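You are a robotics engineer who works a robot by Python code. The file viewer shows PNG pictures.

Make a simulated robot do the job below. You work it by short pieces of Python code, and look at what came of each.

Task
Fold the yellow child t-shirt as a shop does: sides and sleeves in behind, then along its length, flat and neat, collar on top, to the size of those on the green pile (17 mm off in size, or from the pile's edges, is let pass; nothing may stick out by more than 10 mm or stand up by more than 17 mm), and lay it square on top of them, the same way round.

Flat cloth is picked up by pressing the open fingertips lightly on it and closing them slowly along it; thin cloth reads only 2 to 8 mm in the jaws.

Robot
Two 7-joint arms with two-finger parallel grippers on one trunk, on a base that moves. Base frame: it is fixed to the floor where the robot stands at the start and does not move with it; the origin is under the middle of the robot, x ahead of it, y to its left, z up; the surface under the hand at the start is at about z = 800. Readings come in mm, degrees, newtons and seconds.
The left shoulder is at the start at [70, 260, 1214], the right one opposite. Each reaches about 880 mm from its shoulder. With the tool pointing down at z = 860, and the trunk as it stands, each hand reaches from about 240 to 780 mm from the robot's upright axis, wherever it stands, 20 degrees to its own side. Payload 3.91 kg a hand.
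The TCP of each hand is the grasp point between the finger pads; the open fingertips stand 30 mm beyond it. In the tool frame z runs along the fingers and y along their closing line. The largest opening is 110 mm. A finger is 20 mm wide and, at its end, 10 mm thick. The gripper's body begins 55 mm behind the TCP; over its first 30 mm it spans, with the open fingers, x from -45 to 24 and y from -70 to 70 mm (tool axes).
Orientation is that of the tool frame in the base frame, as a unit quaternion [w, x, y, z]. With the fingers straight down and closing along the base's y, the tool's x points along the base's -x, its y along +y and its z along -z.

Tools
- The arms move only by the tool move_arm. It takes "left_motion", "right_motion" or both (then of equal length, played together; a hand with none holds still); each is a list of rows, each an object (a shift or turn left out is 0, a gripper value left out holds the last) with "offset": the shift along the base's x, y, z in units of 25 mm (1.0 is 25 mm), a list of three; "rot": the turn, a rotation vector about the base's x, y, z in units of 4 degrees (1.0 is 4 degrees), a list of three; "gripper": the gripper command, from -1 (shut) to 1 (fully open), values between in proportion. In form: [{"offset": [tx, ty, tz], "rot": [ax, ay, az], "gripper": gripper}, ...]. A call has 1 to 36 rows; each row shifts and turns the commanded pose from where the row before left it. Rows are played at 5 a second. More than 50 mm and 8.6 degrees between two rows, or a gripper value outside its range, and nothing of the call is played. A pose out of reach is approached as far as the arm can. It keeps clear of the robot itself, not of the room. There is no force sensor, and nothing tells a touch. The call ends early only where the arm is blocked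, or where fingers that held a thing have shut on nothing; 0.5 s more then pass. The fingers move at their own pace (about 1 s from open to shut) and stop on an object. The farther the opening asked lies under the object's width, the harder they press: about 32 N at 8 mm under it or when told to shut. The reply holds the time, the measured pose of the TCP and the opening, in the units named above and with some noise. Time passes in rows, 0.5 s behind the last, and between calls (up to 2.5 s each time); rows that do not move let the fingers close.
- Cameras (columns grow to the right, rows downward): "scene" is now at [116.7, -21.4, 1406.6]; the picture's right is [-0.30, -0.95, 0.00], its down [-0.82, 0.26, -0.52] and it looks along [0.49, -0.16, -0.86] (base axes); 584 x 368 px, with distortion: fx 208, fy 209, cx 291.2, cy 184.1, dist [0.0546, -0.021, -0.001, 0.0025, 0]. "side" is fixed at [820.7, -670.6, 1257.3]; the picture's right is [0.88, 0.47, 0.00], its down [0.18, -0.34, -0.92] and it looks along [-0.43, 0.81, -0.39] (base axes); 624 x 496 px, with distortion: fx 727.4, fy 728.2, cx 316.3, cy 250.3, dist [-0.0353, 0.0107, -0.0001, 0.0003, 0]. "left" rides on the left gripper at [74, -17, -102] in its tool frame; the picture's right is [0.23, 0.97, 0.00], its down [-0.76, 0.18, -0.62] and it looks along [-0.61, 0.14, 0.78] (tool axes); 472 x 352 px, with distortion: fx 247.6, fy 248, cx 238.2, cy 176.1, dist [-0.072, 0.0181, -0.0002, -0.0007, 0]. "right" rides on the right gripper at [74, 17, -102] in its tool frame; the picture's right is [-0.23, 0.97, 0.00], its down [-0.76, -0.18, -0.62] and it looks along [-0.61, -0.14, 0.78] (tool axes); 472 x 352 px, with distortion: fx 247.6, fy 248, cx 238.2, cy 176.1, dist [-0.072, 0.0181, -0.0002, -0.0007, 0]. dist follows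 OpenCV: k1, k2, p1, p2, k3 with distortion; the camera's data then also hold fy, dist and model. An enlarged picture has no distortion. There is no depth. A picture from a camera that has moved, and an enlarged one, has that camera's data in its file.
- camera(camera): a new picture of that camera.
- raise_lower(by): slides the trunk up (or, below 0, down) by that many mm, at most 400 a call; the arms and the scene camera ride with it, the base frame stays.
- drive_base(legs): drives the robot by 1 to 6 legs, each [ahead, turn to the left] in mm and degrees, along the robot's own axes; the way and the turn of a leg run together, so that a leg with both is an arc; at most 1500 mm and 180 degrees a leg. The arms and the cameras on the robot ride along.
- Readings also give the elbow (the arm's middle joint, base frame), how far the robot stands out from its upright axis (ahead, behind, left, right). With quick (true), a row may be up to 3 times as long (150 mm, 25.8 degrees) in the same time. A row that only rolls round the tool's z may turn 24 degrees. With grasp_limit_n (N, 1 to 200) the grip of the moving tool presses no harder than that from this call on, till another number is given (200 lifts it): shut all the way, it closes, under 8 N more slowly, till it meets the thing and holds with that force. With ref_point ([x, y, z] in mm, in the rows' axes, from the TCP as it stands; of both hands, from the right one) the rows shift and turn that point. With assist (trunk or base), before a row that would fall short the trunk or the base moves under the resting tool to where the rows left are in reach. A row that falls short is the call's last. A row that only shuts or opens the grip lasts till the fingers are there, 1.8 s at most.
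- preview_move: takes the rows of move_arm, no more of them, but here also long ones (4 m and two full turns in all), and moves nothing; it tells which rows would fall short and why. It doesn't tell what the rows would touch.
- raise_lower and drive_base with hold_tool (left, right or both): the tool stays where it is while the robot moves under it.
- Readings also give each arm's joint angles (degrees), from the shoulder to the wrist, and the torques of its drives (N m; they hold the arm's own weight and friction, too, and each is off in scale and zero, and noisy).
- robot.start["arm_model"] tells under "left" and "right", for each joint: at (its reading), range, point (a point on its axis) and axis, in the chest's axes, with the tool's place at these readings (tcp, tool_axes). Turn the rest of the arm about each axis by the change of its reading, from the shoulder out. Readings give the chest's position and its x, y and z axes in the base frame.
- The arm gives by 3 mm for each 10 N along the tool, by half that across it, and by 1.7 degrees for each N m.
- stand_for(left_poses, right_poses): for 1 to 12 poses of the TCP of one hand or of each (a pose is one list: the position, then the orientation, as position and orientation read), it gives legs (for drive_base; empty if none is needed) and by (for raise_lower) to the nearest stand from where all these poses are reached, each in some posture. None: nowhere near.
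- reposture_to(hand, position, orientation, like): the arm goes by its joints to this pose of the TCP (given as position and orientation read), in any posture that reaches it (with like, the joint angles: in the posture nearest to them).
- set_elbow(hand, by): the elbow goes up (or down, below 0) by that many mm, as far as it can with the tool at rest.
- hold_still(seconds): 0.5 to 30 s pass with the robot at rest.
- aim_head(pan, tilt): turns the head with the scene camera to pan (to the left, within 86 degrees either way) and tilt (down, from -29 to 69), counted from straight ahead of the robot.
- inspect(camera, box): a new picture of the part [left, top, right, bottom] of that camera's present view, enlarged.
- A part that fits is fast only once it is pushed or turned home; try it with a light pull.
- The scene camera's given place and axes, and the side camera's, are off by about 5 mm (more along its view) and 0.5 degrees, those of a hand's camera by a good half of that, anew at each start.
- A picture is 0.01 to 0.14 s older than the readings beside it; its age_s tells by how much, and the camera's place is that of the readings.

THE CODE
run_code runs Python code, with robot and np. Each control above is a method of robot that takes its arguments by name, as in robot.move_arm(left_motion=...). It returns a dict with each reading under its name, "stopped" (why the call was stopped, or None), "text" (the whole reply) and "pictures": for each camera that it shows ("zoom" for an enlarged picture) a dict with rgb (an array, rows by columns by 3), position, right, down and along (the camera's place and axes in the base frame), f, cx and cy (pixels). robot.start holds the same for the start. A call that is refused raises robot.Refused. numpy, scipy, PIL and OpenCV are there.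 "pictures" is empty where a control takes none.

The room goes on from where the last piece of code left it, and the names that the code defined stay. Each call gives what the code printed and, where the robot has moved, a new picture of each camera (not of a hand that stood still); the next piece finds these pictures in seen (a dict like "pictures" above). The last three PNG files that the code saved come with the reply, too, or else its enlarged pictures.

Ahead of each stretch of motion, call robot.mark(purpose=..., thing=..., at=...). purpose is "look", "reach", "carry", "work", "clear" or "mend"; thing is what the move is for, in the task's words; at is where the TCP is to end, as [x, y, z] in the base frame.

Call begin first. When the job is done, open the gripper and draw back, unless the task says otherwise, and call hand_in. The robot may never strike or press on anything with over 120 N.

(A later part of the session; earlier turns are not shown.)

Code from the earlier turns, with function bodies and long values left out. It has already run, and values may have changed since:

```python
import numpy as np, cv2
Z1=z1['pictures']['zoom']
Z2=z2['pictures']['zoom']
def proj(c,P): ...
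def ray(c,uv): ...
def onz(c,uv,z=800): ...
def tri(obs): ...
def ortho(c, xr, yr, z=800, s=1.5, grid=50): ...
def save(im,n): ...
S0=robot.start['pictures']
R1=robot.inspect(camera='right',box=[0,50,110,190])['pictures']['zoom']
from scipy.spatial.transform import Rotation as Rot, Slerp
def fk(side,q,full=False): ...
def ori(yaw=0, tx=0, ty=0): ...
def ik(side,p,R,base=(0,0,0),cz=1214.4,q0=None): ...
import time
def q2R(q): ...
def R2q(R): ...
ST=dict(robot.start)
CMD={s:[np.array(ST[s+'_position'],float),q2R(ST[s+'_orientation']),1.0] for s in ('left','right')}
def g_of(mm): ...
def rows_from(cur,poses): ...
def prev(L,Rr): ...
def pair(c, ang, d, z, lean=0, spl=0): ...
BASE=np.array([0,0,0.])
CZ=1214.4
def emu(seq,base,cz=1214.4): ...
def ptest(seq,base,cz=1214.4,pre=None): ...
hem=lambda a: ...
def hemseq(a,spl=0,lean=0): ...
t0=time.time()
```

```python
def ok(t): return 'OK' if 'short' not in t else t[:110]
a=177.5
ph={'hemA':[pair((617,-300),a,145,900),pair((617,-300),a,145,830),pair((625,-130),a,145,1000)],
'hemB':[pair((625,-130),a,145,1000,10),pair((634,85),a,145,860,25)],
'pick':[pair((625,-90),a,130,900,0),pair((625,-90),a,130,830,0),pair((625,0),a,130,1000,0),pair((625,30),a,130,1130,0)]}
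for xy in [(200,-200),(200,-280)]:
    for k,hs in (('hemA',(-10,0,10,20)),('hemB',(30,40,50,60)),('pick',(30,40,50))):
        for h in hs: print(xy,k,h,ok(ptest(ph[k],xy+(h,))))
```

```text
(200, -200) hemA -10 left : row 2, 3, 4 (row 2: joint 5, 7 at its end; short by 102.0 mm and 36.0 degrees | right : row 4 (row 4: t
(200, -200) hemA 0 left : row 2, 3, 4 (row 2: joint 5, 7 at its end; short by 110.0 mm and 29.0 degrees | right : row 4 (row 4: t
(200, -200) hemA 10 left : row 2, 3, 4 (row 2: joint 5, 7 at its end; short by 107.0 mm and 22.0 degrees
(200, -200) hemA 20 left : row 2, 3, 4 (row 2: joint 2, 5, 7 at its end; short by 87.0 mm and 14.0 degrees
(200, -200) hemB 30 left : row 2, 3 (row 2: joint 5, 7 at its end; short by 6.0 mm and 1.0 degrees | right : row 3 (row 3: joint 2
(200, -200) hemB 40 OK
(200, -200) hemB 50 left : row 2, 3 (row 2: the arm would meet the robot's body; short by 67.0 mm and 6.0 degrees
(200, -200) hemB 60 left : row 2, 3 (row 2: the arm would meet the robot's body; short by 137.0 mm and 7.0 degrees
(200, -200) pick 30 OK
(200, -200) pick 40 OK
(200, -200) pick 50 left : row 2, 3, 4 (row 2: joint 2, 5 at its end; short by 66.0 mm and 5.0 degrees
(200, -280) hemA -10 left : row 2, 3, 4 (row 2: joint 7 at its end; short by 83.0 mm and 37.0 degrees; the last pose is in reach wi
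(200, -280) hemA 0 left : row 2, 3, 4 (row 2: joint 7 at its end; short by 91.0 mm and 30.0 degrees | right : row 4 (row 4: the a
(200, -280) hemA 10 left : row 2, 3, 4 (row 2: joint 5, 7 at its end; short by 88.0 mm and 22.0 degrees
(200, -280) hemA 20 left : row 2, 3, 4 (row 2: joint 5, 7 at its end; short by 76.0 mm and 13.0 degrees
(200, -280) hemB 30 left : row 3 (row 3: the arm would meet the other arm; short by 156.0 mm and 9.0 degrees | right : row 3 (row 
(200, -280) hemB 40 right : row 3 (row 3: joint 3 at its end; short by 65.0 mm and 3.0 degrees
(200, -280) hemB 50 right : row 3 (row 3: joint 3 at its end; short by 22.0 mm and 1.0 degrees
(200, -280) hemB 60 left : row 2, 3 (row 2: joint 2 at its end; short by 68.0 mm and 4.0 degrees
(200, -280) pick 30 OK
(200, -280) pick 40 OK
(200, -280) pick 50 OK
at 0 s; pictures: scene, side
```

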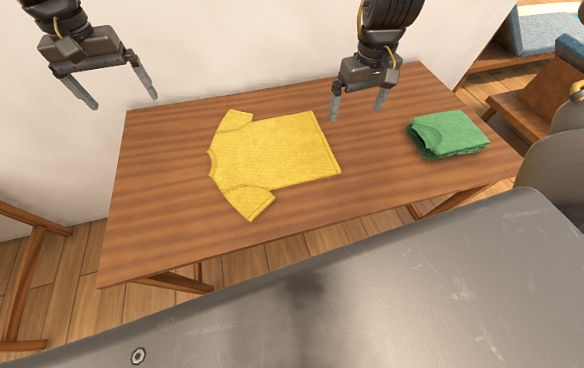

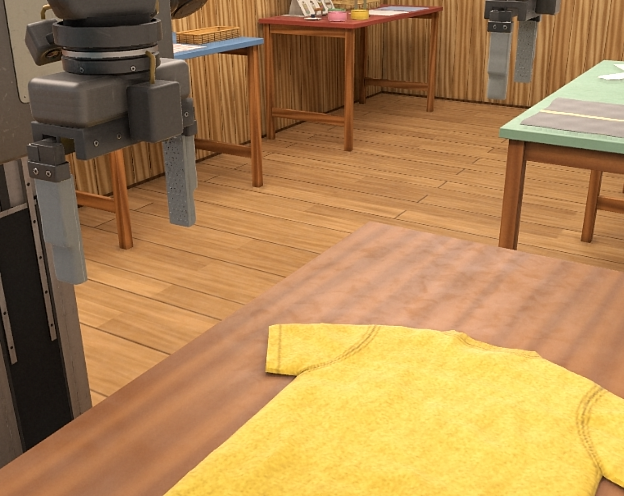

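```python
a=-3
lay=[pair((475,-560),a,130,1130,0),pair((473,-620),a,130,1060,10),pair((465,-800),a,130,890,45)]
for base in [(100,-450,-45),(50,-400,-40),(150,-400,-50),(50,-500,-35),(100,-350,-50),(150,-300,-55),(0,-450,-35)]:
    for cz in (1214,1300): print(base,cz,ok(ptest(lay,base,cz)))
a=-2.5
ph2={'hemA':[pair((617,-300),a,145,900),pair((617,-300),a,145,830),pair((625,-130),a,145,1000)],
'hemB':[pair((625,-130),a,145,1000,-10),pair((634,85),a,145,860,-25)]}
for xy in [(200,-100),(150,-100),(150,0)]:
    for k,hs in (('hemA',(-50,-40,-30)),('hemB',(-20,-10,0))):
        for h in hs: print(xy,k,h,ok(ptest(ph2[k],xy+(h,))))
```

```text
(100, -450, -45) 1214 left : row 4 (row 4: the arm would meet the other arm; short by 105.0 mm and 15.0 degrees; no clear posture re
(100, -450, -45) 1300 left : row 4 (row 4: the arm would meet the other arm; short by 102.0 mm and 14.0 degrees; no clear posture re
(50, -400, -40) 1214 left : row 4 (row 4: the arm would meet the other arm; short by 176.0 mm and 25.0 degrees; no clear posture re
(50, -400, -40) 1300 left : row 4 (row 4: the arm would meet the other arm; short by 164.0 mm and 23.0 degrees; no clear posture re
(150, -400, -50) 1214 left : row 4 (row 4: the arm would meet the other arm; short by 105.0 mm and 15.0 degrees; no clear posture re
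(150, -400, -50) 1300 left : row 4 (row 4: the arm would meet the other arm; short by 96.0 mm and 14.0 degrees; no clear posture rea
(50, -500, -35) 1214 left : row 4 (row 4: the arm would meet the other arm; short by 138.0 mm and 19.0 degrees; no clear posture re
(50, -500, -35) 1300 left : row 4 (row 4: the arm would meet the other arm; short by 118.0 mm and 17.0 degrees; no clear posture re
(100, -350, -50) 1214 left : row 4 (row 4: the arm would meet the other arm; short by 163.0 mm and 23.0 degrees; no clear posture re
(100, -350, -50) 1300 left : row 4 (row 4: the arm would meet the other arm; short by 142.0 mm and 20.0 degrees; no clear posture re
(150, -300, -55) 1214 left : row 4 (row 4: the arm would meet the other arm; short by 153.0 mm and 22.0 degrees; no clear posture re
(150, -300, -55) 1300 left : row 4 (row 4: the arm would meet the other arm; short by 144.0 mm and 20.0 degrees; no clear posture re
(0, -450, -35) 1214 left : row 4 (row 4: the arm would meet the other arm; short by 187.0 mm and 26.0 degrees; no clear posture re
(0, -450, -35) 1300 left : row 4 (row 4: the arm would meet the other arm; short by 163.0 mm and 23.0 degrees; no clear posture re
(200, -100) hemA -50 right : row 4 (row 4: joint 2, 5 at its end; short by 216.0 mm and 0.0 degrees; no clear posture reaches the l
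(200, -100) hemA -40 right : row 4 (row 4: joint 2, 5 at its end; short by 110.0 mm and 0.0 degrees; no clear posture reaches the l
(200, -100) hemA -30 right : row 4 (row 4: joint 5, 7 at its end; short by 169.0 mm and 0.0 degrees; no clear posture reaches the l
(200, -100) hemB -20 right : row 2, 3 (row 2: joint 5, 7 at its end; short by 88.0 mm and 20.0 degrees; no clear posture reaches th
(200, -100) hemB -10 right : row 2, 3 (row 2: joint 5, 7 at its end; short by 86.0 mm and 28.0 degrees; no clear posture reaches th
(200, -100) hemB 0 right : row 2, 3 (row 2: joint 7 at its end; short by 77.0 mm and 36.0 degrees; no clear posture reaches the l
(150, -100) hemA -50 right : row 2, 3, 4 (row 2: joint 2, 5 at its end; short by 25.0 mm and 3.0 degrees; no clear posture reaches 
(150, -100) hemA -40 right : row 4 (row 4: joint 2, 5 at its end; short by 154.0 mm and 0.0 degrees; no clear posture reaches the l
(150, -100) hemA -30 right : row 4 (row 4: joint 2, 5, 7 at its end; short by 37.0 mm and 0.0 degrees; no clear posture reaches the
(150, -100) hemB -20 right : row 2, 3 (row 2: joint 5, 7 at its end; short by 47.0 mm and 11.0 degrees; no clear posture reaches th
(150, -100) hemB -10 right : row 2, 3 (row 2: joint 5, 7 at its end; short by 61.0 mm and 21.0 degrees; no clear posture reaches th
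(150, -100) hemB 0 right : row 2, 3 (row 2: joint 5, 7 at its end; short by 56.0 mm and 28.0 degrees; no clear posture reaches th
(150, 0) hemA -50 right : row 4 (row 4: joint 2, 5 at its end; short by 157.0 mm and 0.0 degrees; no clear posture reaches the l
(150, 0) hemA -40 right : row 4 (row 4: joint 2, 5 at its end; short by 8.0 mm and 0.0 degrees; no clear posture reaches the las
(150, 0) hemA -30 OK
(150, 0) hemB -20 right : row 2, 3 (row 2: joint 5, 7 at its end; short by 25.0 mm and 8.0 degrees; no clear posture reaches the
(150, 0) hemB -10 right : row 2, 3 (row 2: joint 5, 7 at its end; short by 31.0 mm and 17.0 degrees; no clear posture reaches th
(150, 0) hemB 0 right : row 2, 3 (row 2: joint 5, 7 at its end; short by 25.0 mm and 26.0 degrees; no clear posture reaches th
at 0 s; pictures: scene, side
```

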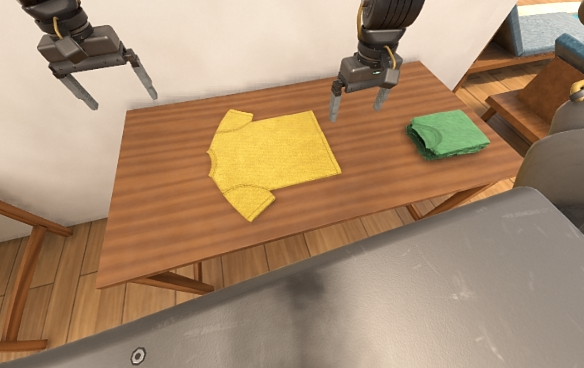

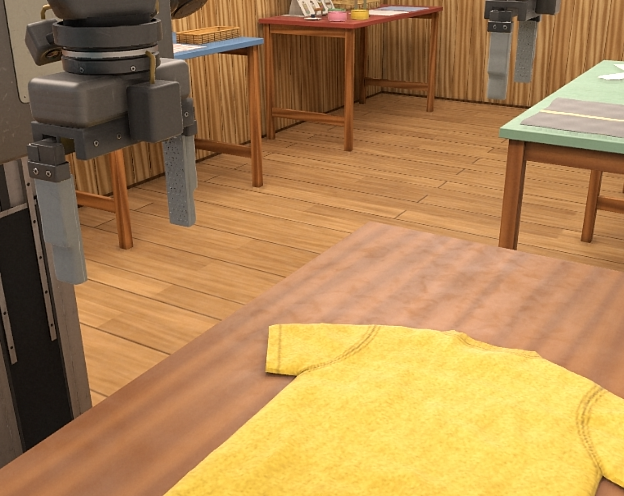

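```python
import re
def short(t):
    if 'short' not in t: return 0
    m=re.findall(r'short by ([\d.]+) mm',t); rws=re.findall(r'(left|right) : row ([\d, ]+)',t)
    return '/'.join(f"{r[0][0]}{r[1].split(',')[0].strip()}:{float(x):.0f}" for r,x in zip(rws,m))
t0=time.time()
for bx in (220,280,340):
    for by in (-400,-480,-560):
        print(bx,by,[(h,short(ptest(hemseq(177.5,0,15),(bx,by,h)))) for h in (40,50,60,70)])
print(time.time()-t0)
a=-3
for lean in (0,25):
  lay=[pair((475,-560),a,135,1130,0),pair((473,-620),a,135,1060,0),pair((465,-800),a,135,890,lean)]
  for bx,by in [(150,-300),(150,-400),(150,-480),(80,-400)]:
    print('lay',lean,bx,by,[(h,short(ptest(lay,(bx,by,h)))) for h in (-45,-55,-65,-75)])
```

```text
220 -400 [(40, 'r5:138'), (50, 'l2:56/r5:84'), (60, 'l2:116/r5:33'), (70, 'l2:172/r2:130')]
220 -480 [(40, 'r5:230'), (50, 'r5:168'), (60, 'l2:52/r5:115'), (70, 'l2:115/r5:64')]
220 -560 [(40, 'l5:13/r4:64'), (50, 'l4:11/r4:23'), (60, 'l5:185/r5:208'), (70, 'l2:68/r5:150')]
280 -400 [(40, 'l2:45/r5:128'), (50, 'l2:35/r5:61'), (60, 'l2:86/r2:65'), (70, 'l2:136/r2:147')]
280 -480 [(40, 'r5:217'), (50, 'r5:144'), (60, 'l2:14/r5:93'), (70, 'l2:71/r2:33')]
280 -560 [(40, 'r4:62'), (50, 'l5:20/r5:237'), (60, 'l5:83/r5:179'), (70, 'l2:17/r5:135')]
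340 -400 [(40, 'l2:100/r5:128'), (50, 'l2:73/r2:32'), (60, 'l2:67/r2:94'), (70, 'l2:107/r2:154')]
340 -480 [(40, 'l2:49/r5:217'), (50, 'l2:9/r5:135'), (60, 'l5:49/r5:78'), (70, 'l2:35/r2:63')]
340 -560 [(40, 'r4:64'), (50, 'r5:230'), (60, 'l5:31/r5:163'), (70, 'l5:112/r5:113')]
19.484127521514893
lay 0 150 -300 [(-45, 'l4:42'), (-55, 0), (-65, 0), (-75, 'r2:55')]
lay 0 150 -400 [(-45, 'r2:35'), (-55, 0), (-65, 'l2:42/r2:56'), (-75, 'l2:125/r2:110')]
lay 0 150 -480 [(-45, 'r2:92'), (-55, 'l2:72/r2:69'), (-65, 'l2:146/r2:123'), (-75, 'l2:215/r2:169')]
lay 0 80 -400 [(-45, 0), (-55, 'r2:45'), (-65, 'r2:107'), (-75, 'l2:108/r2:168')]
lay 25 150 -300 [(-45, 'l4:123'), (-55, 'l4:81'), (-65, 'l4:45'), (-75, 'r2:55')]
lay 25 150 -400 [(-45, 'l4:43/r2:35'), (-55, 'l4:3'), (-65, 'l2:42/r2:56'), (-75, 'l2:125/r2:110')]
lay 25 150 -480 [(-45, 'r2:92'), (-55, 'l2:72/r2:69'), (-65, 'l2:146/r2:123'), (-75, 'l2:215/r2:169')]
lay 25 80 -400 [(-45, 'l4:59'), (-55, 'l4:17/r2:45'), (-65, 'r2:107'), (-75, 'l2:108/r2:168')]
at 0 s; pictures: scene, side
```

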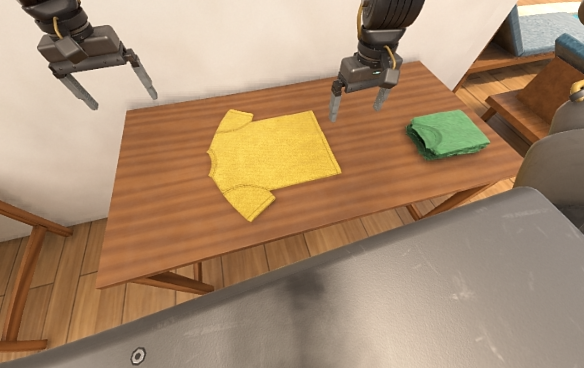

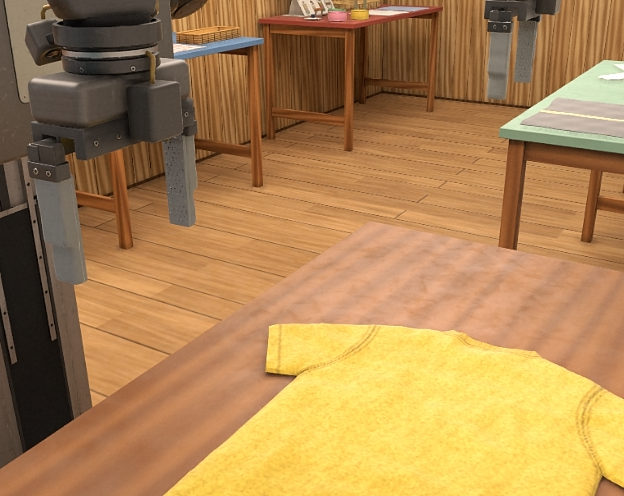

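```python
a=177.5
A=[pair((617,-300),a,145,880),pair((617,-300),a,145,830),pair((622,-170),a,145,970)]
Bq=[pair((622,-150),a,145,990,0),pair((626,-80),a,145,1020,5),pair((634,85),a,145,860,15)]
for bx in (0,60,120,180):
    for by in (-320,-380,-440):
        print('A',bx,by,[(h,short(ptest(A,(bx,by,h)))) for h in (20,28,36,44)])
for bx in (170,220):
    for by in (-150,-200,-250,-300):
        print('B',bx,by,[(h,short(ptest(Bq,(bx,by,h)))) for h in (28,35,42,49)])
```

```text
A 0 -320 [(20, 'l2:43/r4:107'), (28, 'l2:101'), (36, 'l2:158'), (44, 'l2:215')]
A 0 -380 [(20, 'l2:5/r3:48'), (28, 'l2:58/r4:59'), (36, 'l2:117'), (44, 'l2:174')]
A 0 -440 [(20, 'l2:25/r2:12'), (28, 'l2:24/r4:154'), (36, 'l2:81/r4:15'), (44, 'l2:140')]
A 60 -320 [(20, 'l3:50'), (28, 'l2:60'), (36, 'l2:118'), (44, 'l2:174')]
A 60 -380 [(20, 'r4:42'), (28, 'l2:13'), (36, 'l2:71'), (44, 'l2:130')]
A 60 -440 [(20, 'r4:139'), (28, 'r4:30'), (36, 'l2:30'), (44, 'l2:88')]
A 120 -320 [(20, 0), (28, 'l2:29'), (36, 'l2:86'), (44, 'l2:140')]
A 120 -380 [(20, 0), (28, 0), (36, 'l2:33'), (44, 'l2:89')]
A 120 -440 [(20, 'r4:8'), (28, 0), (36, 0), (44, 'l2:42')]
A 180 -320 [(20, 'l2:40'), (28, 'l2:10'), (36, 'l2:62'), (44, 'l2:111')]
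A 180 -380 [(20, 'l2:24'), (28, 0), (36, 0), (44, 'l2:56')]
A 180 -440 [(20, 'l2:9'), (28, 0), (36, 0), (44, 0)]
B 170 -150 [(28, 'l2:27/r4:6'), (35, 'l2:72'), (42, 'l2:132'), (49, 'l2:157')]
B 170 -200 [(28, 'l4:76/r4:37'), (35, 'l2:25'), (42, 'l2:70'), (49, 'l2:130')]
B 170 -250 [(28, 'l4:105/r4:79'), (35, 'r4:38'), (42, 'l2:26'), (49, 'l2:72')]
B 170 -300 [(28, 'r4:128'), (35, 'r4:85'), (42, 'r4:49'), (49, 'l2:46/r4:13')]
B 220 -150 [(28, 'l2:80'), (35, 'l2:60'), (42, 'l2:113'), (49, 'l2:138/r2:63')]
B 220 -200 [(28, 'l2:60/r4:19'), (35, 'l2:32'), (42, 'l2:64'), (49, 'l2:91')]
B 220 -250 [(28, 'l2:40/r4:70'), (35, 'l2:12/r4:16'), (42, 'l2:4'), (49, 'l2:46')]
B 220 -300 [(28, 'l2:21/r4:121'), (35, 'r4:64'), (42, 'r4:24'), (49, 0)]
at 0 s; pictures: scene, side
```

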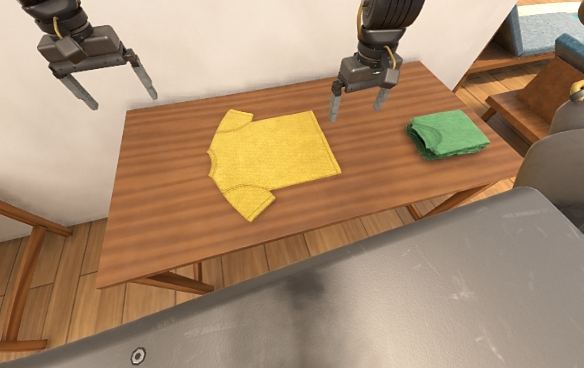

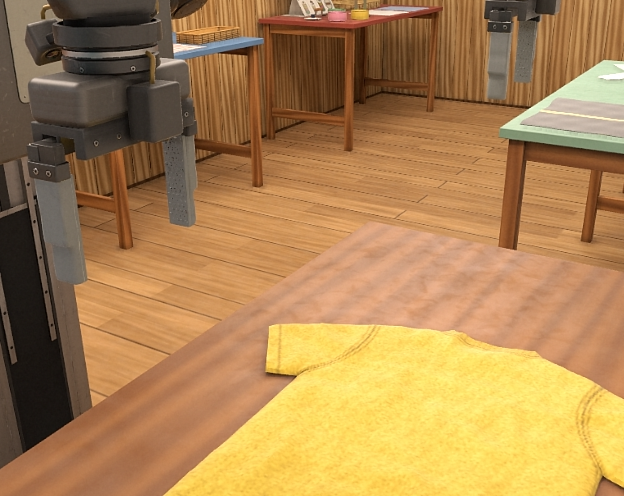

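```python
TH=-2.3
def sp(pl,pr,ty=0): return ((np.array(pl,float),ori(-90+TH,0,ty),None),(np.array(pr,float),ori(90+TH,0,ty),None))
near=[sp((405,5,900),(470,-290,900)),sp((405,5,829),(470,-290,829)),sp((540,0,960),(530,-293,880),15),sp((690,-5,845),(595,-296,845),35),sp((720,-5,900),(625,-296,900),25)]
far=[sp((865,-15,900),(765,-305,900)),sp((865,-15,829),(765,-305,829)),sp((715,-10,960),(705,-303,880),-15),sp((570,-5,850),(640,-300,850),-35),sp((545,-5,900),(615,-300,900),-25)]
for b in [(60,-20,-20),(90,-30,-20),(110,-40,-20),(110,-60,-10),(140,-60,-10),(140,-50,-20)]:
    print('near',b,[short(ptest(near,b,cz)) for cz in (1214,1260)])
for b in [(200,-70,-20),(220,-80,-20),(200,-100,-10),(220,-130,-10),(220,-130,0),(240,-130,0),(220,-180,0)]:
    print('far',b,[short(ptest(far,b,cz)) for cz in (1214,1260)])
```

```text
near (60, -20, -20) ['l5:23/r5:42', 'l5:29/r5:46']
near (90, -30, -20) ['l2:24/r5:29', 'l5:6/r5:33']
near (110, -40, -20) ['l2:62/r5:20', 'r5:24']
near (110, -60, -10) ['l5:13', 'l5:21/r5:5']
near (140, -60, -10) ['l2:50', 0]
near (140, -50, -20) ['l2:107/r5:7', 'l2:90/r5:12']
far (200, -70, -20) ['l5:73', 'l5:56']
far (220, -80, -20) ['l5:113', 'l5:73']
far (200, -100, -10) ['l5:32', 'l5:31']
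far (220, -130, -10) ['l5:80', 'l5:52']
far (220, -130, 0) ['l5:20', 'l5:22']
far (240, -130, 0) ['l5:33/r6:11', 'l5:33']
far (220, -180, 0) ['l5:39', 'l5:32']
at 0 s; pictures: scene, side
```

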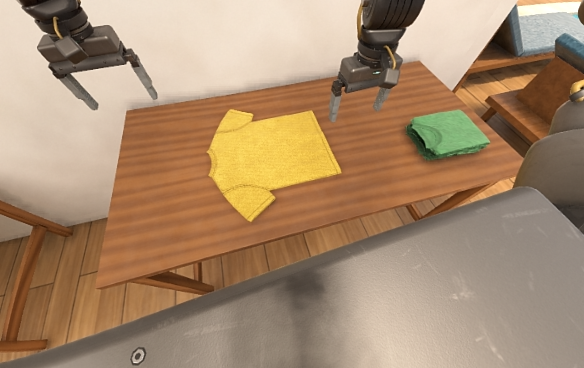

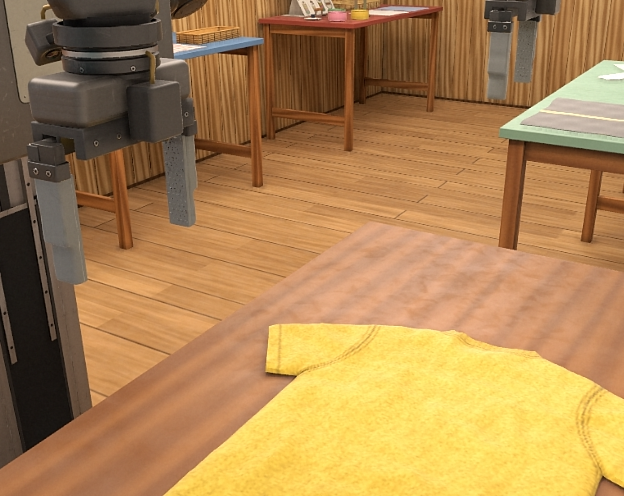

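```python
def nearseq(l): return [sp((405,5,900),(470,-290,900)),sp((405,5,829),(470,-290,829)),sp((540,0,960),(530,-293,880),l/2),sp((690,-5,845),(595,-296,845),l),sp((720,-5,900),(625,-296,900),l/2)]
def farseq(l): return [sp((865,-15,900),(765,-305,900)),sp((865,-15,829),(765,-305,829)),sp((715,-10,960),(705,-303,880),-l/2),sp((570,-5,850),(640,-300,850),-l),sp((545,-5,900),(615,-300,900),-l/2)]
print(ptest(farseq(35),(220,-130,0)))
for b in [(110,-60,-10),(120,-80,-5),(120,-100,0),(140,-100,0),(160,-120,0),(180,-130,0)]:
    print('near',b,[short(ptest(nearseq(l),b,cz)) for l in (25,35) for cz in (1214,1270)])
for b in [(180,-100,-5),(200,-100,0),(200,-130,0),(220,-130,0),(220,-130,8),(210,-170,0),(220,-180,10)]:
    print('far',b,[short(ptest(farseq(l),b,cz)) for l in (20,30) for cz in (1214,1270)])
```

```text
left : row 5, 6 (row 5: joint 2, 3, 5, 7 at its end; short by 21.0 mm and 2.0 degrees; the last pose is in reach with the trunk moved by 50.0 mm
near (110, -60, -10) [0, 0, 'l5:13', 'l5:24/r5:6']
near (120, -80, -5) [0, 0, 'l5:21', 'l5:31']
near (120, -100, 0) [0, 'l5:12', 'l5:36', 'l5:45']
near (140, -100, 0) ['l2:10', 0, 'l2:10', 'l5:31']
near (160, -120, 0) ['l2:80', 0, 'l2:80', 'l5:13']
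near (180, -130, 0) ['l2:113/r2:22', 'l2:81', 'l2:113/r2:22', 'l2:81']
far (180, -100, -5) [0, 0, 0, 0]
far (200, -100, 0) [0, 'l3:13', 0, 'l3:13']
far (200, -130, 0) [0, 0, 0, 0]
far (220, -130, 0) [0, 0, 'l6:11', 0]
far (220, -130, 8) [0, 'l3:58', 0, 'l3:58']
far (210, -170, 0) [0, 0, 'l6:49', 0]
far (220, -180, 10) [0, 'l3:48', 0, 'l3:48']
at 0 s; pictures: scene, side
```

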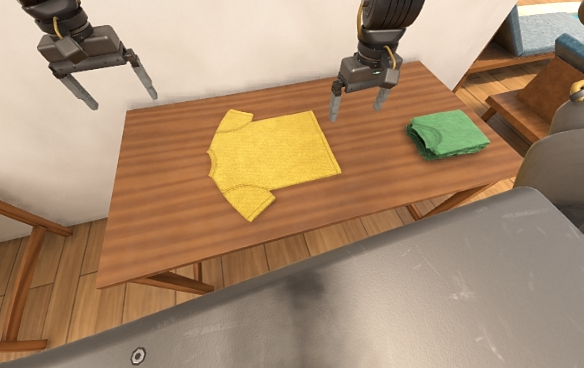

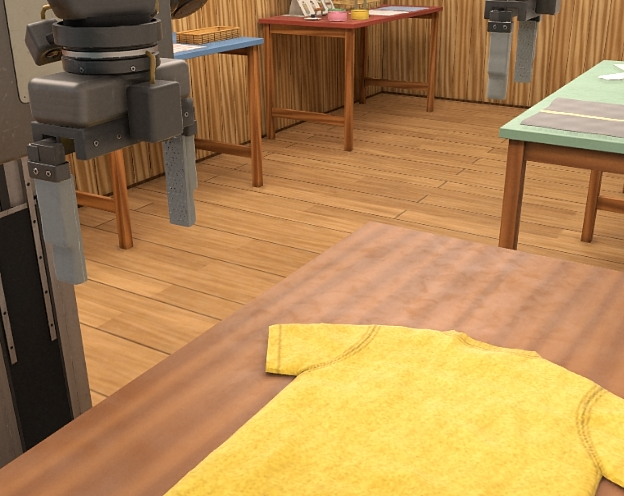

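```python
def upd(r,reset=False):
    global ST,BASE,CZ
    ST=r; BASE=np.array(r['robot x, y, heading'],float); CZ=r['chest position'][2]
    if reset:
        for s in ('left','right'):
            CMD[s][0]=np.array(r[s+'_position'],float); CMD[s][1]=q2R(r[s+'_orientation'])
def rep(r):
    print('stopped',r['stopped'],'base',r['robot x, y, heading'],'cz',r['chest position'][2])
    for s in ('left','right'):
        print(s,r[s+'_position'],'dev',np.round(np.array(r[s+'_position'])-CMD[s][0],1),'rotdev',np.round(np.degrees((q2R(r[s+'_orientation'])*CMD[s][1].inv()).as_rotvec()),1),'open',r[s+'_opening'],'q',r[s+'_joint angles'])
robot.mark(purpose='reach',thing='yellow t-shirt, near side',at=[470,-290,900])
r=robot.drive_base(legs=[[0,-34],[133,0]]); upd(r,True); rep(r)
PA={k:robot.camera(camera=k)['pictures'][k] for k in ('scene','right','left')}
save(ortho(PA['right'],(330,650),(-880,-520),z=858,s=2.5),'a.png')
```

```text
stopped None base [109.3, -77.6, -34.0] cz 1214.3
left [733.2, -241.2, 1126.3] dev [0. 0. 0.] rotdev [0. 0. 0.] open 109.9 q [125.1, 13.7, -127.8, 75.5, -71.7, 39.7, 146.8]
right [330.5, -578.1, 1080.2] dev [0. 0. 0.] rotdev [0. 0. 0.] open 109.9 q [124.8, 42.1, -114.0, 118.7, -78.1, 22.3, 163.6]
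at 3 s; pictures: scene, right, left, side, a.png
```

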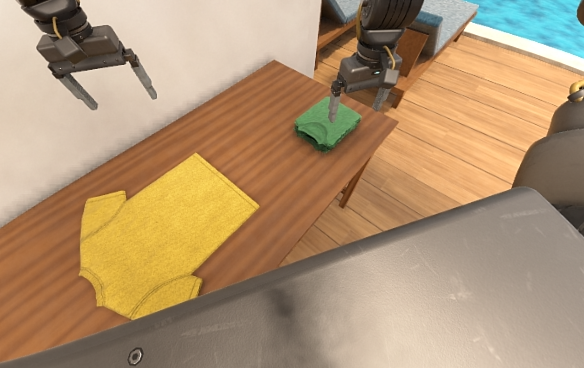

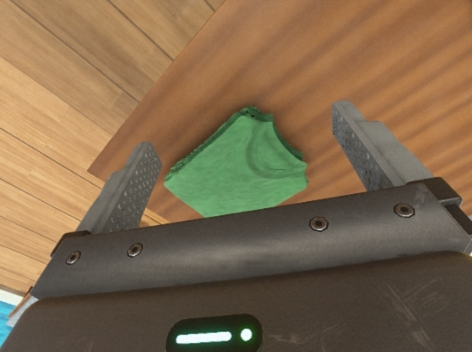

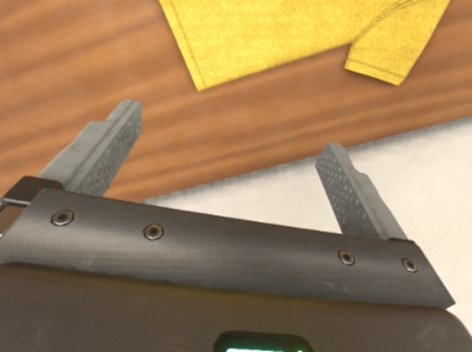

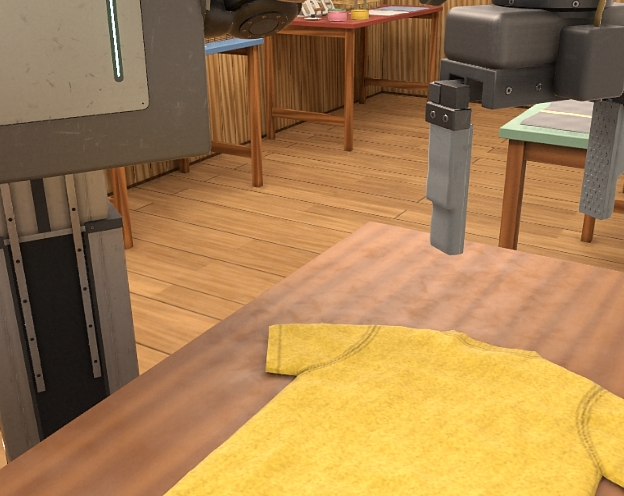

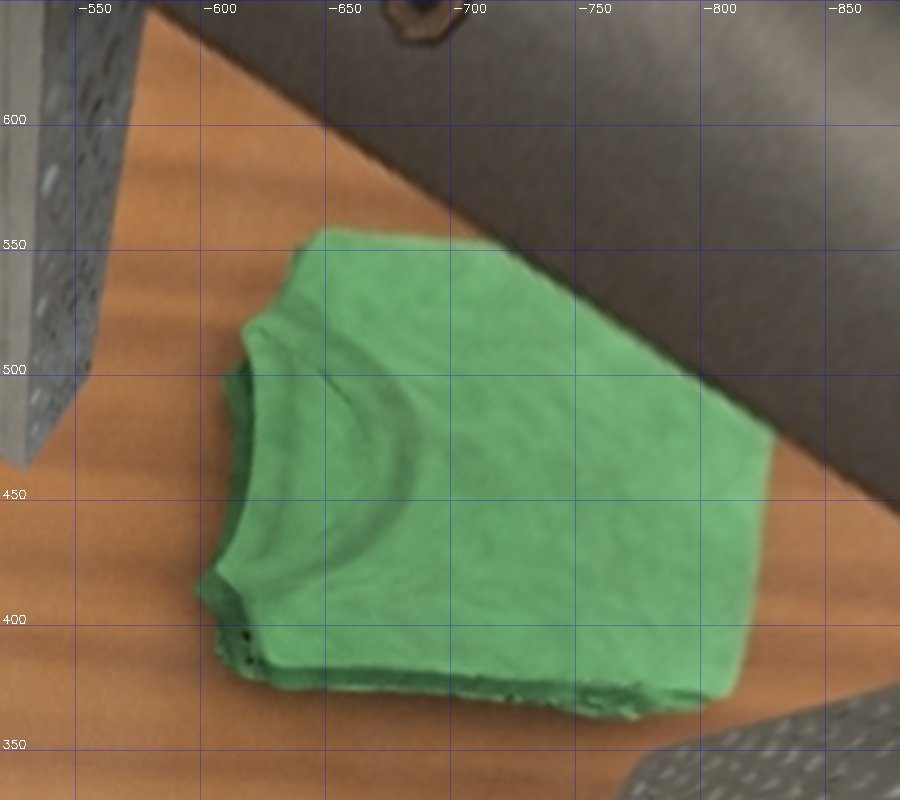

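```python
R2=robot.inspect(camera='right',box=[155,95,325,225])['pictures']['zoom']
Z5=robot.inspect(camera='scene',box=[280,90,380,160])['pictures']['zoom']
L2=robot.inspect(camera='left',box=[150,0,460,110])['pictures']['zoom']
D3=robot.camera(camera='side')['pictures']['side']
save(cv2.resize(R2['rgb'],None,fx=2,fy=2,interpolation=cv2.INTER_CUBIC),'a.png');save(cv2.resize(R1['rgb'],None,fx=2,fy=2,interpolation=cv2.INTER_CUBIC),'b.png');save(Z5['rgb'],'c.png')
```

```text
at 3 s; pictures: a.png, b.png, c.png
```

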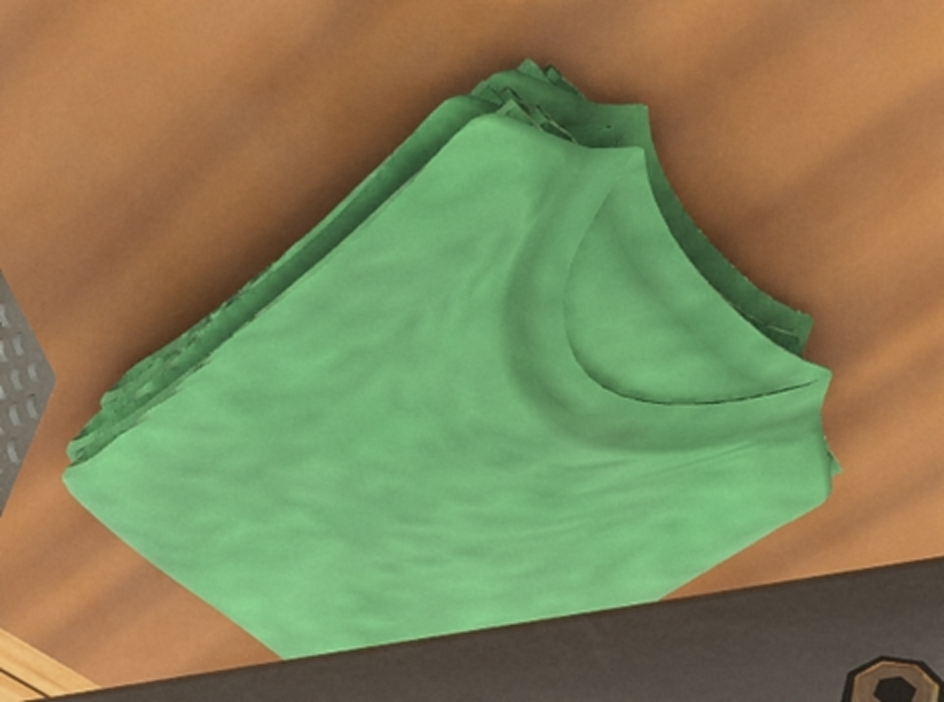

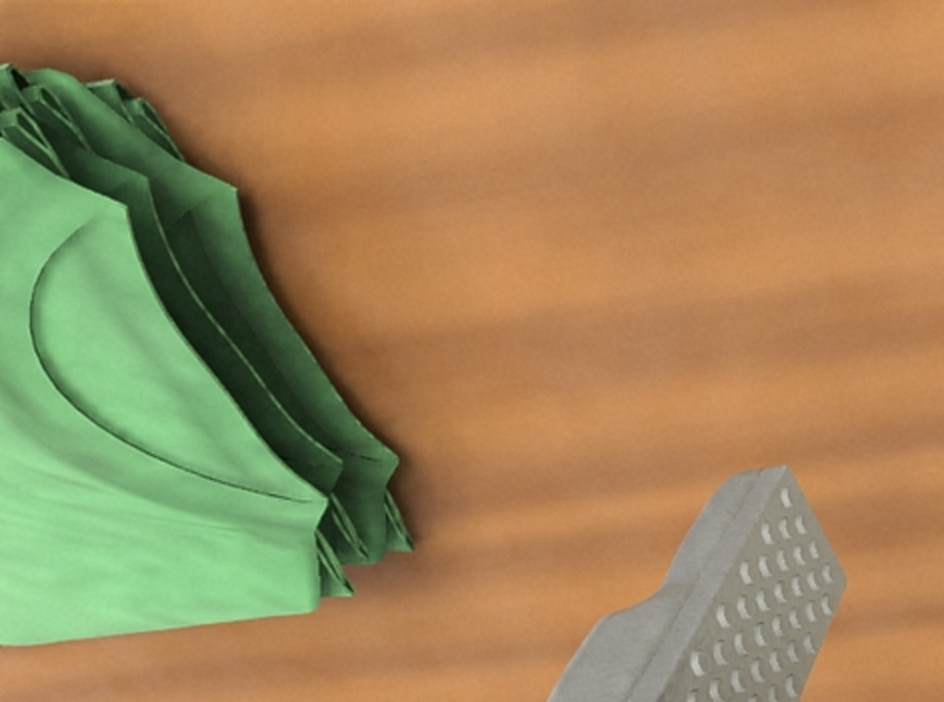

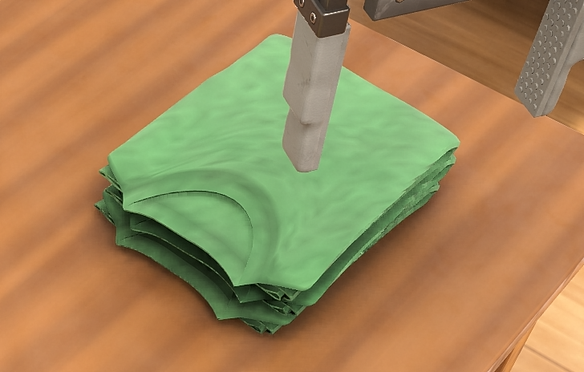

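```python
h=lambda u,v:((u-0.5)/2,(v-0.5)/2)
for nm,a_,b_,c_,d_ in [('top near',h(642,148),h(126,205),(189,246),(233,286)),('top far',h(831,372),h(328,498),(121,149),(123,208)),('bot near',h(648,104),h(237,188),(154,272),(218,320)),('bot far',h(812,316),h(399,458),(95,179),(116,244)),('sh far',h(829,497),h(317,608),(130,104),(108,156))]:
    print(nm,np.round(tri([(R2,a_),(R1,b_)])[0],1),tri([(R2,a_),(R1,b_)])[1],'scene',np.round(tri([(Z2,c_),(Z5,d_)])[0],1),'all',np.round(tri([(R2,a_),(R1,b_),(Z2,c_),(Z5,d_)])[0],1))
print('near fold corner',tri([(R2,h(64,478)),(Z2,(473,224)),(Z5,(459,143))]))
print('far fold corner',tri([(Z2,(335,72)),(Z5,(276,34))]))
robot.mark(purpose='reach',thing='yellow t-shirt, near side',at=[470,-290,900])
r=robot.drive_base(legs=[[0,26]]); upd(r,True); rep(r)
```

```text
top near [ 428.4 -609.   843.4] [array([-0.7, -2.1]), array([-0. ,  2.2])] scene [ 438.  -616.6  838.3] all [ 430.2 -607.1  847.5]
top far [ 527.3 -619.5  844.7] [array([-0.9, -2.6]), array([-0.5,  2.5])] scene [ 541.7 -630.2  835.4] all [ 530.3 -618.9  846.3]
bot near [ 436.3 -608.1  804.2] [array([-0.6, -1.7]), array([-0. ,  1.7])] scene [ 445.3 -615.4  799.3] all [ 437.9 -606.2  808.8]
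bot far [ 534.  -621.4  804.5] [array([-0.5, -1.6]), array([-0.2,  1.5])] scene [ 545.9 -628.8  798.2] all [ 536.7 -620.6  806.6]
sh far [ 564.3 -649.7  850. ] [array([-0.8, -2.3]), array([-0.5,  2.2])] scene [ 574.8 -654.9  846.6] all [ 567.6 -649.5  850.9]
near fold corner (array([ 378.46385984, -809.06667239,  857.71853109]), [array([8.4, 3.3]), array([7.9, 3.3]), array([0.4, 1.8])])
far fold corner (array([ 557.20096637, -843.80874123,  844.87028274]), [array([4.2, 1.2]), array([-4. ,  0.2])])
stopped None base [111.7, -76.6, -7.0] cz 1214.4
left [740.5, 56.9, 1127.0] dev [0. 0. 0.] rotdev [0. 0. 0.] open 109.9 q [125.0, 13.7, -127.8, 75.5, -71.7, 39.6, 146.7]
right [531.4, -425.1, 1081.3] dev [0. 0. 0.] rotdev [0. 0. 0.] open 109.9 q [124.8, 42.1, -113.9, 118.8, -78.2, 22.3, 163.7]
at 6 s; pictures: scene, right, left, side
```

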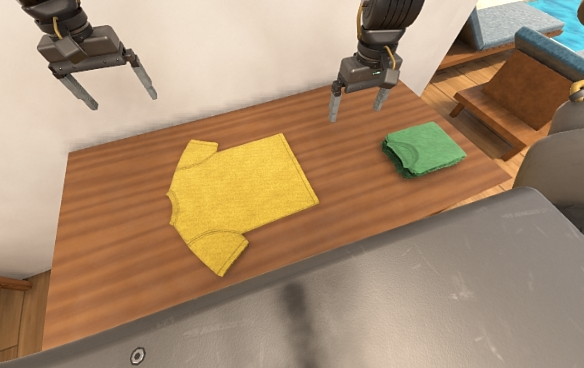

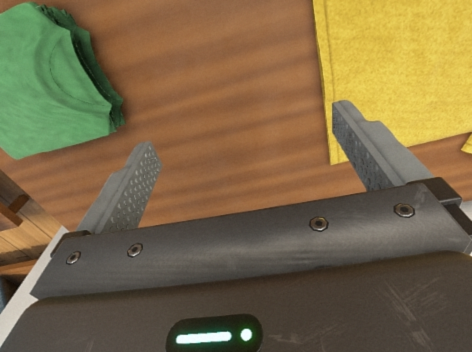

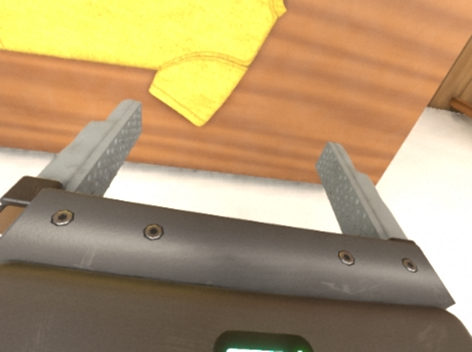

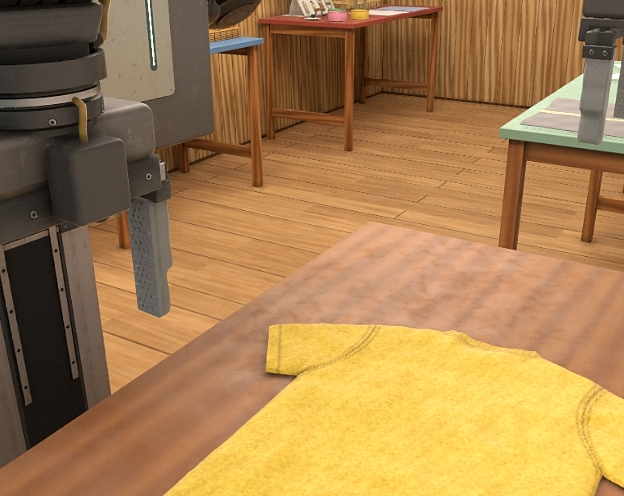

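```python
def smooth(t): return t*t*(3-2*t)
def seg(p0,p1,n,ease=True):
    P0,Q0,G0=p0;P1,Q1,G1=p1; out=[]
    rv=(Q1*Q0.inv()).as_rotvec()
    for i in range(1,n+1):
        t=i/n; s=(0.5*t+0.5*smooth(t)) if ease else t
        out.append((np.array(P0,float)+(np.array(P1,float)-P0)*s,Rot.from_rotvec(rv*s)*Q0,G0+(G1-G0)*s))
    return out
def nrows(p0,p1,dp=32,da=6.3):
    return int(max(1,np.ceil(np.linalg.norm(np.array(p1[0])-p0[0])/dp),np.ceil(np.degrees((p1[1]*p0[1].inv()).magnitude())/da)))
def play(L=None,R=None,check=True,show=True,**kw):
    n=len(L) if L else len(R)
    for i in range(0,n,36):
        args={}
        if L: args['left_motion']=rows_from(CMD['left'],L[i:i+36])
        if R: args['right_motion']=rows_from(CMD['right'],R[i:i+36])
        if check:
            t=robot.preview_move(**args)['text']
            if 'short' in t: print('PREVIEW:',t); return None
        r=robot.move_arm(**args,**kw)
        for s,X in (('left',L),('right',R)):
            if X: e=X[i:i+36][-1]; CMD[s]=[np.array(e[0],float),e[1],e[2]]
        upd(r)
        if r['stopped']: print(r['text']); break
    if show: rep(r)
    return r
def go(l=None,r=None,n=None,dp=32,da=6.3,**kw):
    if n is None: n=max(nrows(CMD[s],t,dp,da) for s,t in (('left',l),('right',r)) if t is not None)
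    return play(seg(CMD['left'],l,n) if l is not None else None,seg(CMD['right'],r,n) if r is not None else None,**kw)
def cams(*ks): return {k:robot.camera(camera=k)['pictures'][k] for k in ks}
def zoom(k,box): return robot.inspect(camera=k,box=box)['pictures']['zoom']
PB=cams('scene','left','right')
OL=ori(-90+TH);OR_=ori(90+TH)
robot.mark(purpose='reach',thing='yellow t-shirt, near sleeve and near hem corner',at=[395,8,890])
r=go(([395,8,890],OL,g_of(34)),([464,-290,890],OR_,g_of(32)))
PC=r['pictures']
```

```text
stopped None base [111.7, -76.6, -7.1] cz 1214.6
left [394.8, 7.4, 889.3] dev [-0.2 -0.6 -0.7] rotdev [-0.2  0.   0.2] open 33.9 q [117.8, -17.1, -146.8, 143.8, -23.7, -23.3, 135.5]
right [463.0, -291.1, 889.4] dev [-1.  -1.1 -0.6] rotdev [ 0.1 -0.1  0.2] open 32.2 q [101.5, 20.5, -122.3, 131.1, -61.3, -9.6, 100.1]
at 9 s; pictures: scene, right, left, side
```

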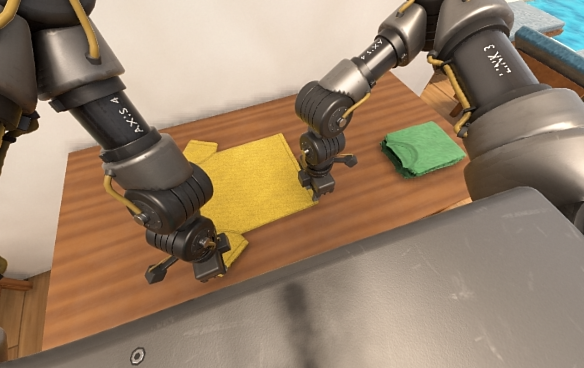

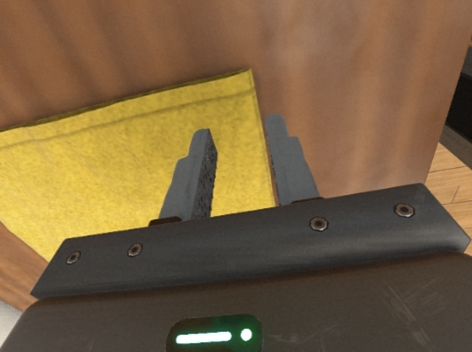

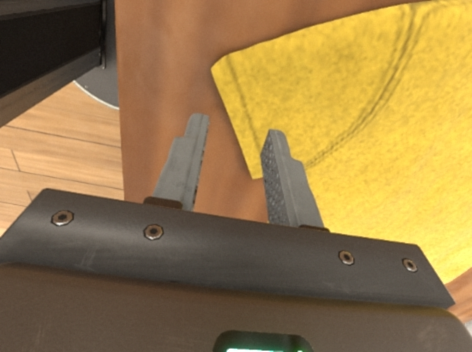

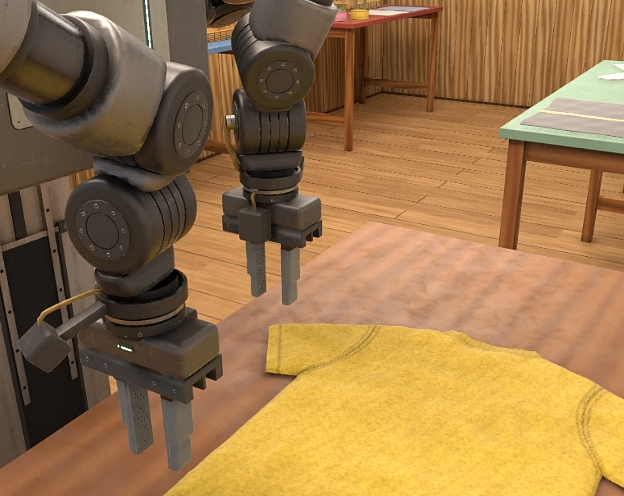

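```python
ZR=zoom('right',[190,40,310,160]); ZL=zoom('left',[170,40,310,190])
save(np.hstack([ortho(ZL,(350,480),(-90,70),z=803,s=4,grid=10),ortho(ZR,(420,550),(-350,-230),z=803,s=4,grid=10)]),'a.png')
print(tri([(PC['right'],(251,67)),(S0['right'],(226,43))]))
print(tri([(PC['left'],(211,67)),(PC['side'],(269,325)),(Z1,(232,326))]))
save(np.hstack([ZL['rgb'],ZR['rgb']]),'b.png')
# fingertip check
for s,Z in (('left',ZL),('right',ZR)):
    P=np.array(ST[s+'_position']);Q=q2R(ST[s+'_orientation']);o=ST[s+'_opening']
    print(s,[np.round(proj(Z,P+Q.apply([10,y,30])),1) for y in (-o/2-10,-o/2,o/2,o/2+10)])
```

```text
Traceback (most recent call last):
  File "code20", line 4, in <module>
    print(tri([(PC['right'],(251,67)),(S0['right'],(226,43))]))
                ~~^^^^^^^^^
KeyError: 'right'
at 9 s; pictures: a.png
```

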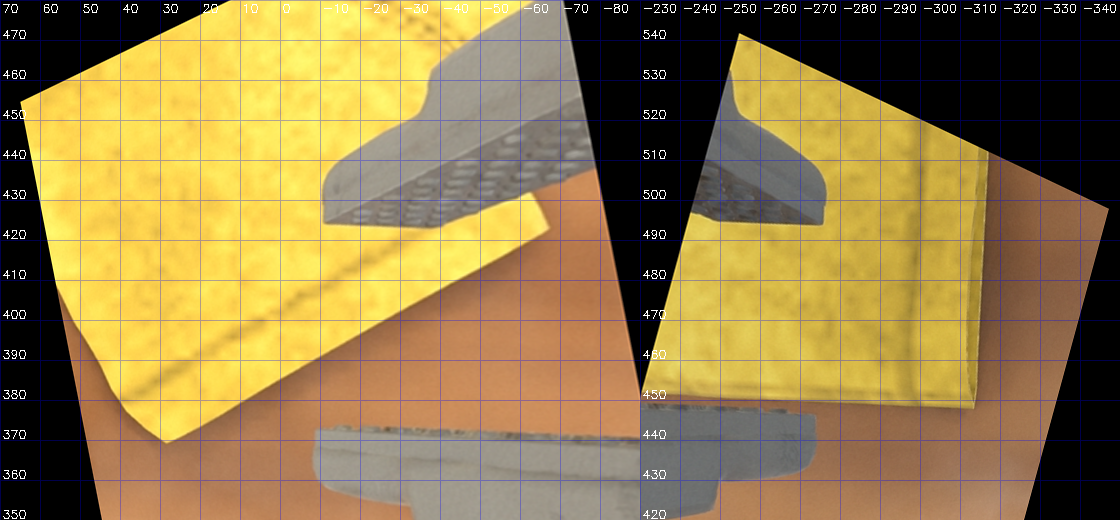

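```python
PC=cams('scene','left','right','side')
print(tri([(PC['right'],(251,67)),(S0['right'],(226,43))]))
print(tri([(PC['left'],(211,67)),(PC['side'],(269,325)),(Z1,(232,326))]))
save(np.hstack([ZL['rgb'],ZR['rgb']]),'b.png')
for s,Z in (('left',ZL),('right',ZR)):
    P=np.array(ST[s+'_position']);Q=q2R(ST[s+'_orientation']);o=ST[s+'_opening']
    print(s,[np.round(proj(Z,P+Q.apply([10,y,30])),1) for y in (-o/2-10,-o/2,o/2,o/2+10)])
print(ST['left_joint torques'],ST['right_joint torques'])
save(np.hstack([ortho(PB['left'],(680,930),(-120,150),z=803,s=2,grid=20),ortho(PB['right'],(680,930),(-380,-110),z=803,s=2,grid=20)]),'a.png')
```

```text
(array([ 449.05529675, -311.82983487,  795.01704161]), [array([-1. ,  0.8]), array([-0.4, -0.6])])
(array([373.50266413,  27.98001185, 802.98532487]), [array([5. , 3.2]), array([-2.8,  0.2]), array([-2.7,  1.5])])
left [array([137.6, 174.8]), array([177.3, 183.3]), array([306.3, 211. ]), array([342.8, 218.9])]
right [array([ 73.1, 271.5]), array([118.8, 261.7]), array([272. , 228.8]), array([321.6, 218.2])]
[15.81, 3.7, 3.88, 2.75, 0.45, 0.06, -0.16] [19.85, 0.61, 6.52, 2.16, 0.06, -0.54, 0.0]
at 9 s; pictures: b.png, a.png
```

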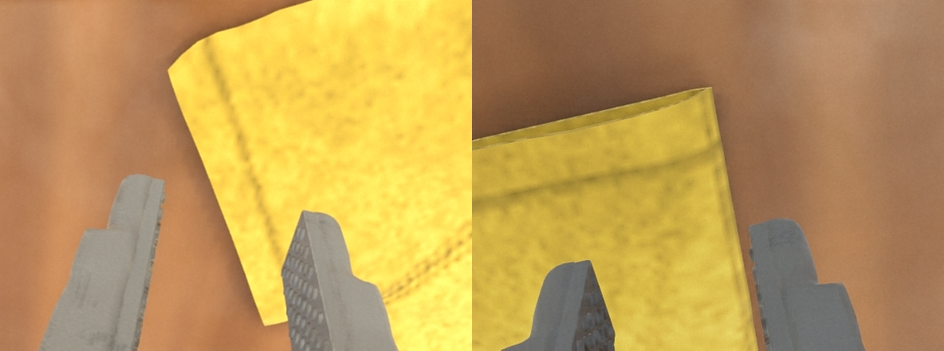

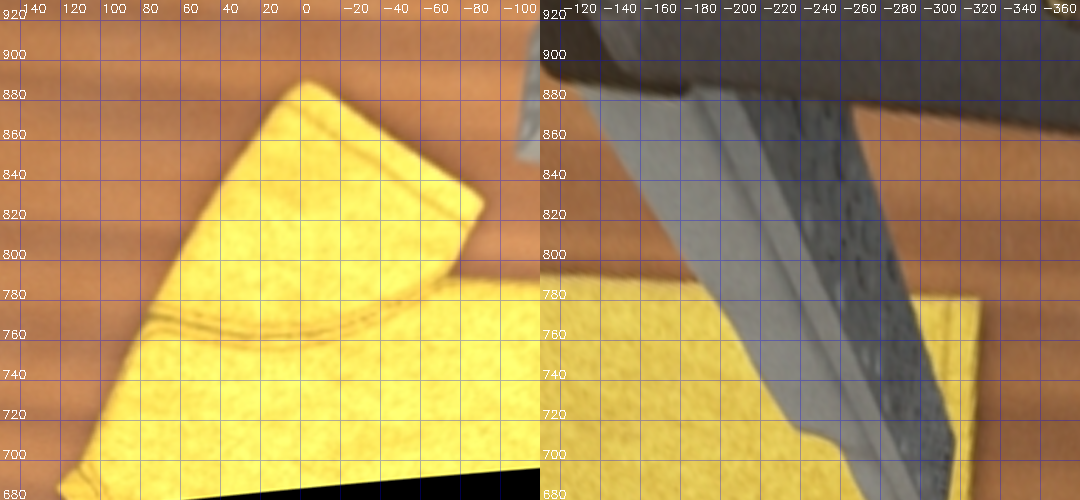

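```python
robot.mark(purpose='reach',thing='yellow t-shirt, near sleeve and near hem corner',at=[397,9,829])
T0={s:np.array(ST[s+'_joint torques']) for s in CMD}
r=go(([397,9,829.5],OL,g_of(34)),([465,-289,829.5],OR_,g_of(32)),n=6)
print(ST['left_joint torques'],ST['right_joint torques'])
ZR=zoom('right',[170,70,330,200]); ZL=zoom('left',[160,70,320,200]); D=zoom('side',[230,290,350,390])
save(np.hstack([ZL['rgb'],ZR['rgb']]),'b.png'); save(D['rgb'],'a.png')
```

```text
stopped None base [111.8, -76.6, -7.1] cz 1214.7
left [396.3, 8.8, 832.4] dev [-0.7 -0.2  2.9] rotdev [-0.  -0.2 -0.1] open 33.9 q [102.5, -11.4, -144.5, 137.7, -37.0, -27.7, 133.5]
right [463.8, -289.9, 832.3] dev [-1.2 -0.9  2.8] rotdev [ 0.1 -0.6  0. ] open 32.2 q [93.5, 19.5, -125.3, 125.2, -59.2, -16.6, 95.3]
[14.65, 0.4, 4.63, 3.34, 0.7, 0.18, -0.18] [16.56, 0.07, 4.58, 1.99, 0.04, -0.5, -0.09]
at 12 s; pictures: scene, right, left, side, b.png, a.png
```

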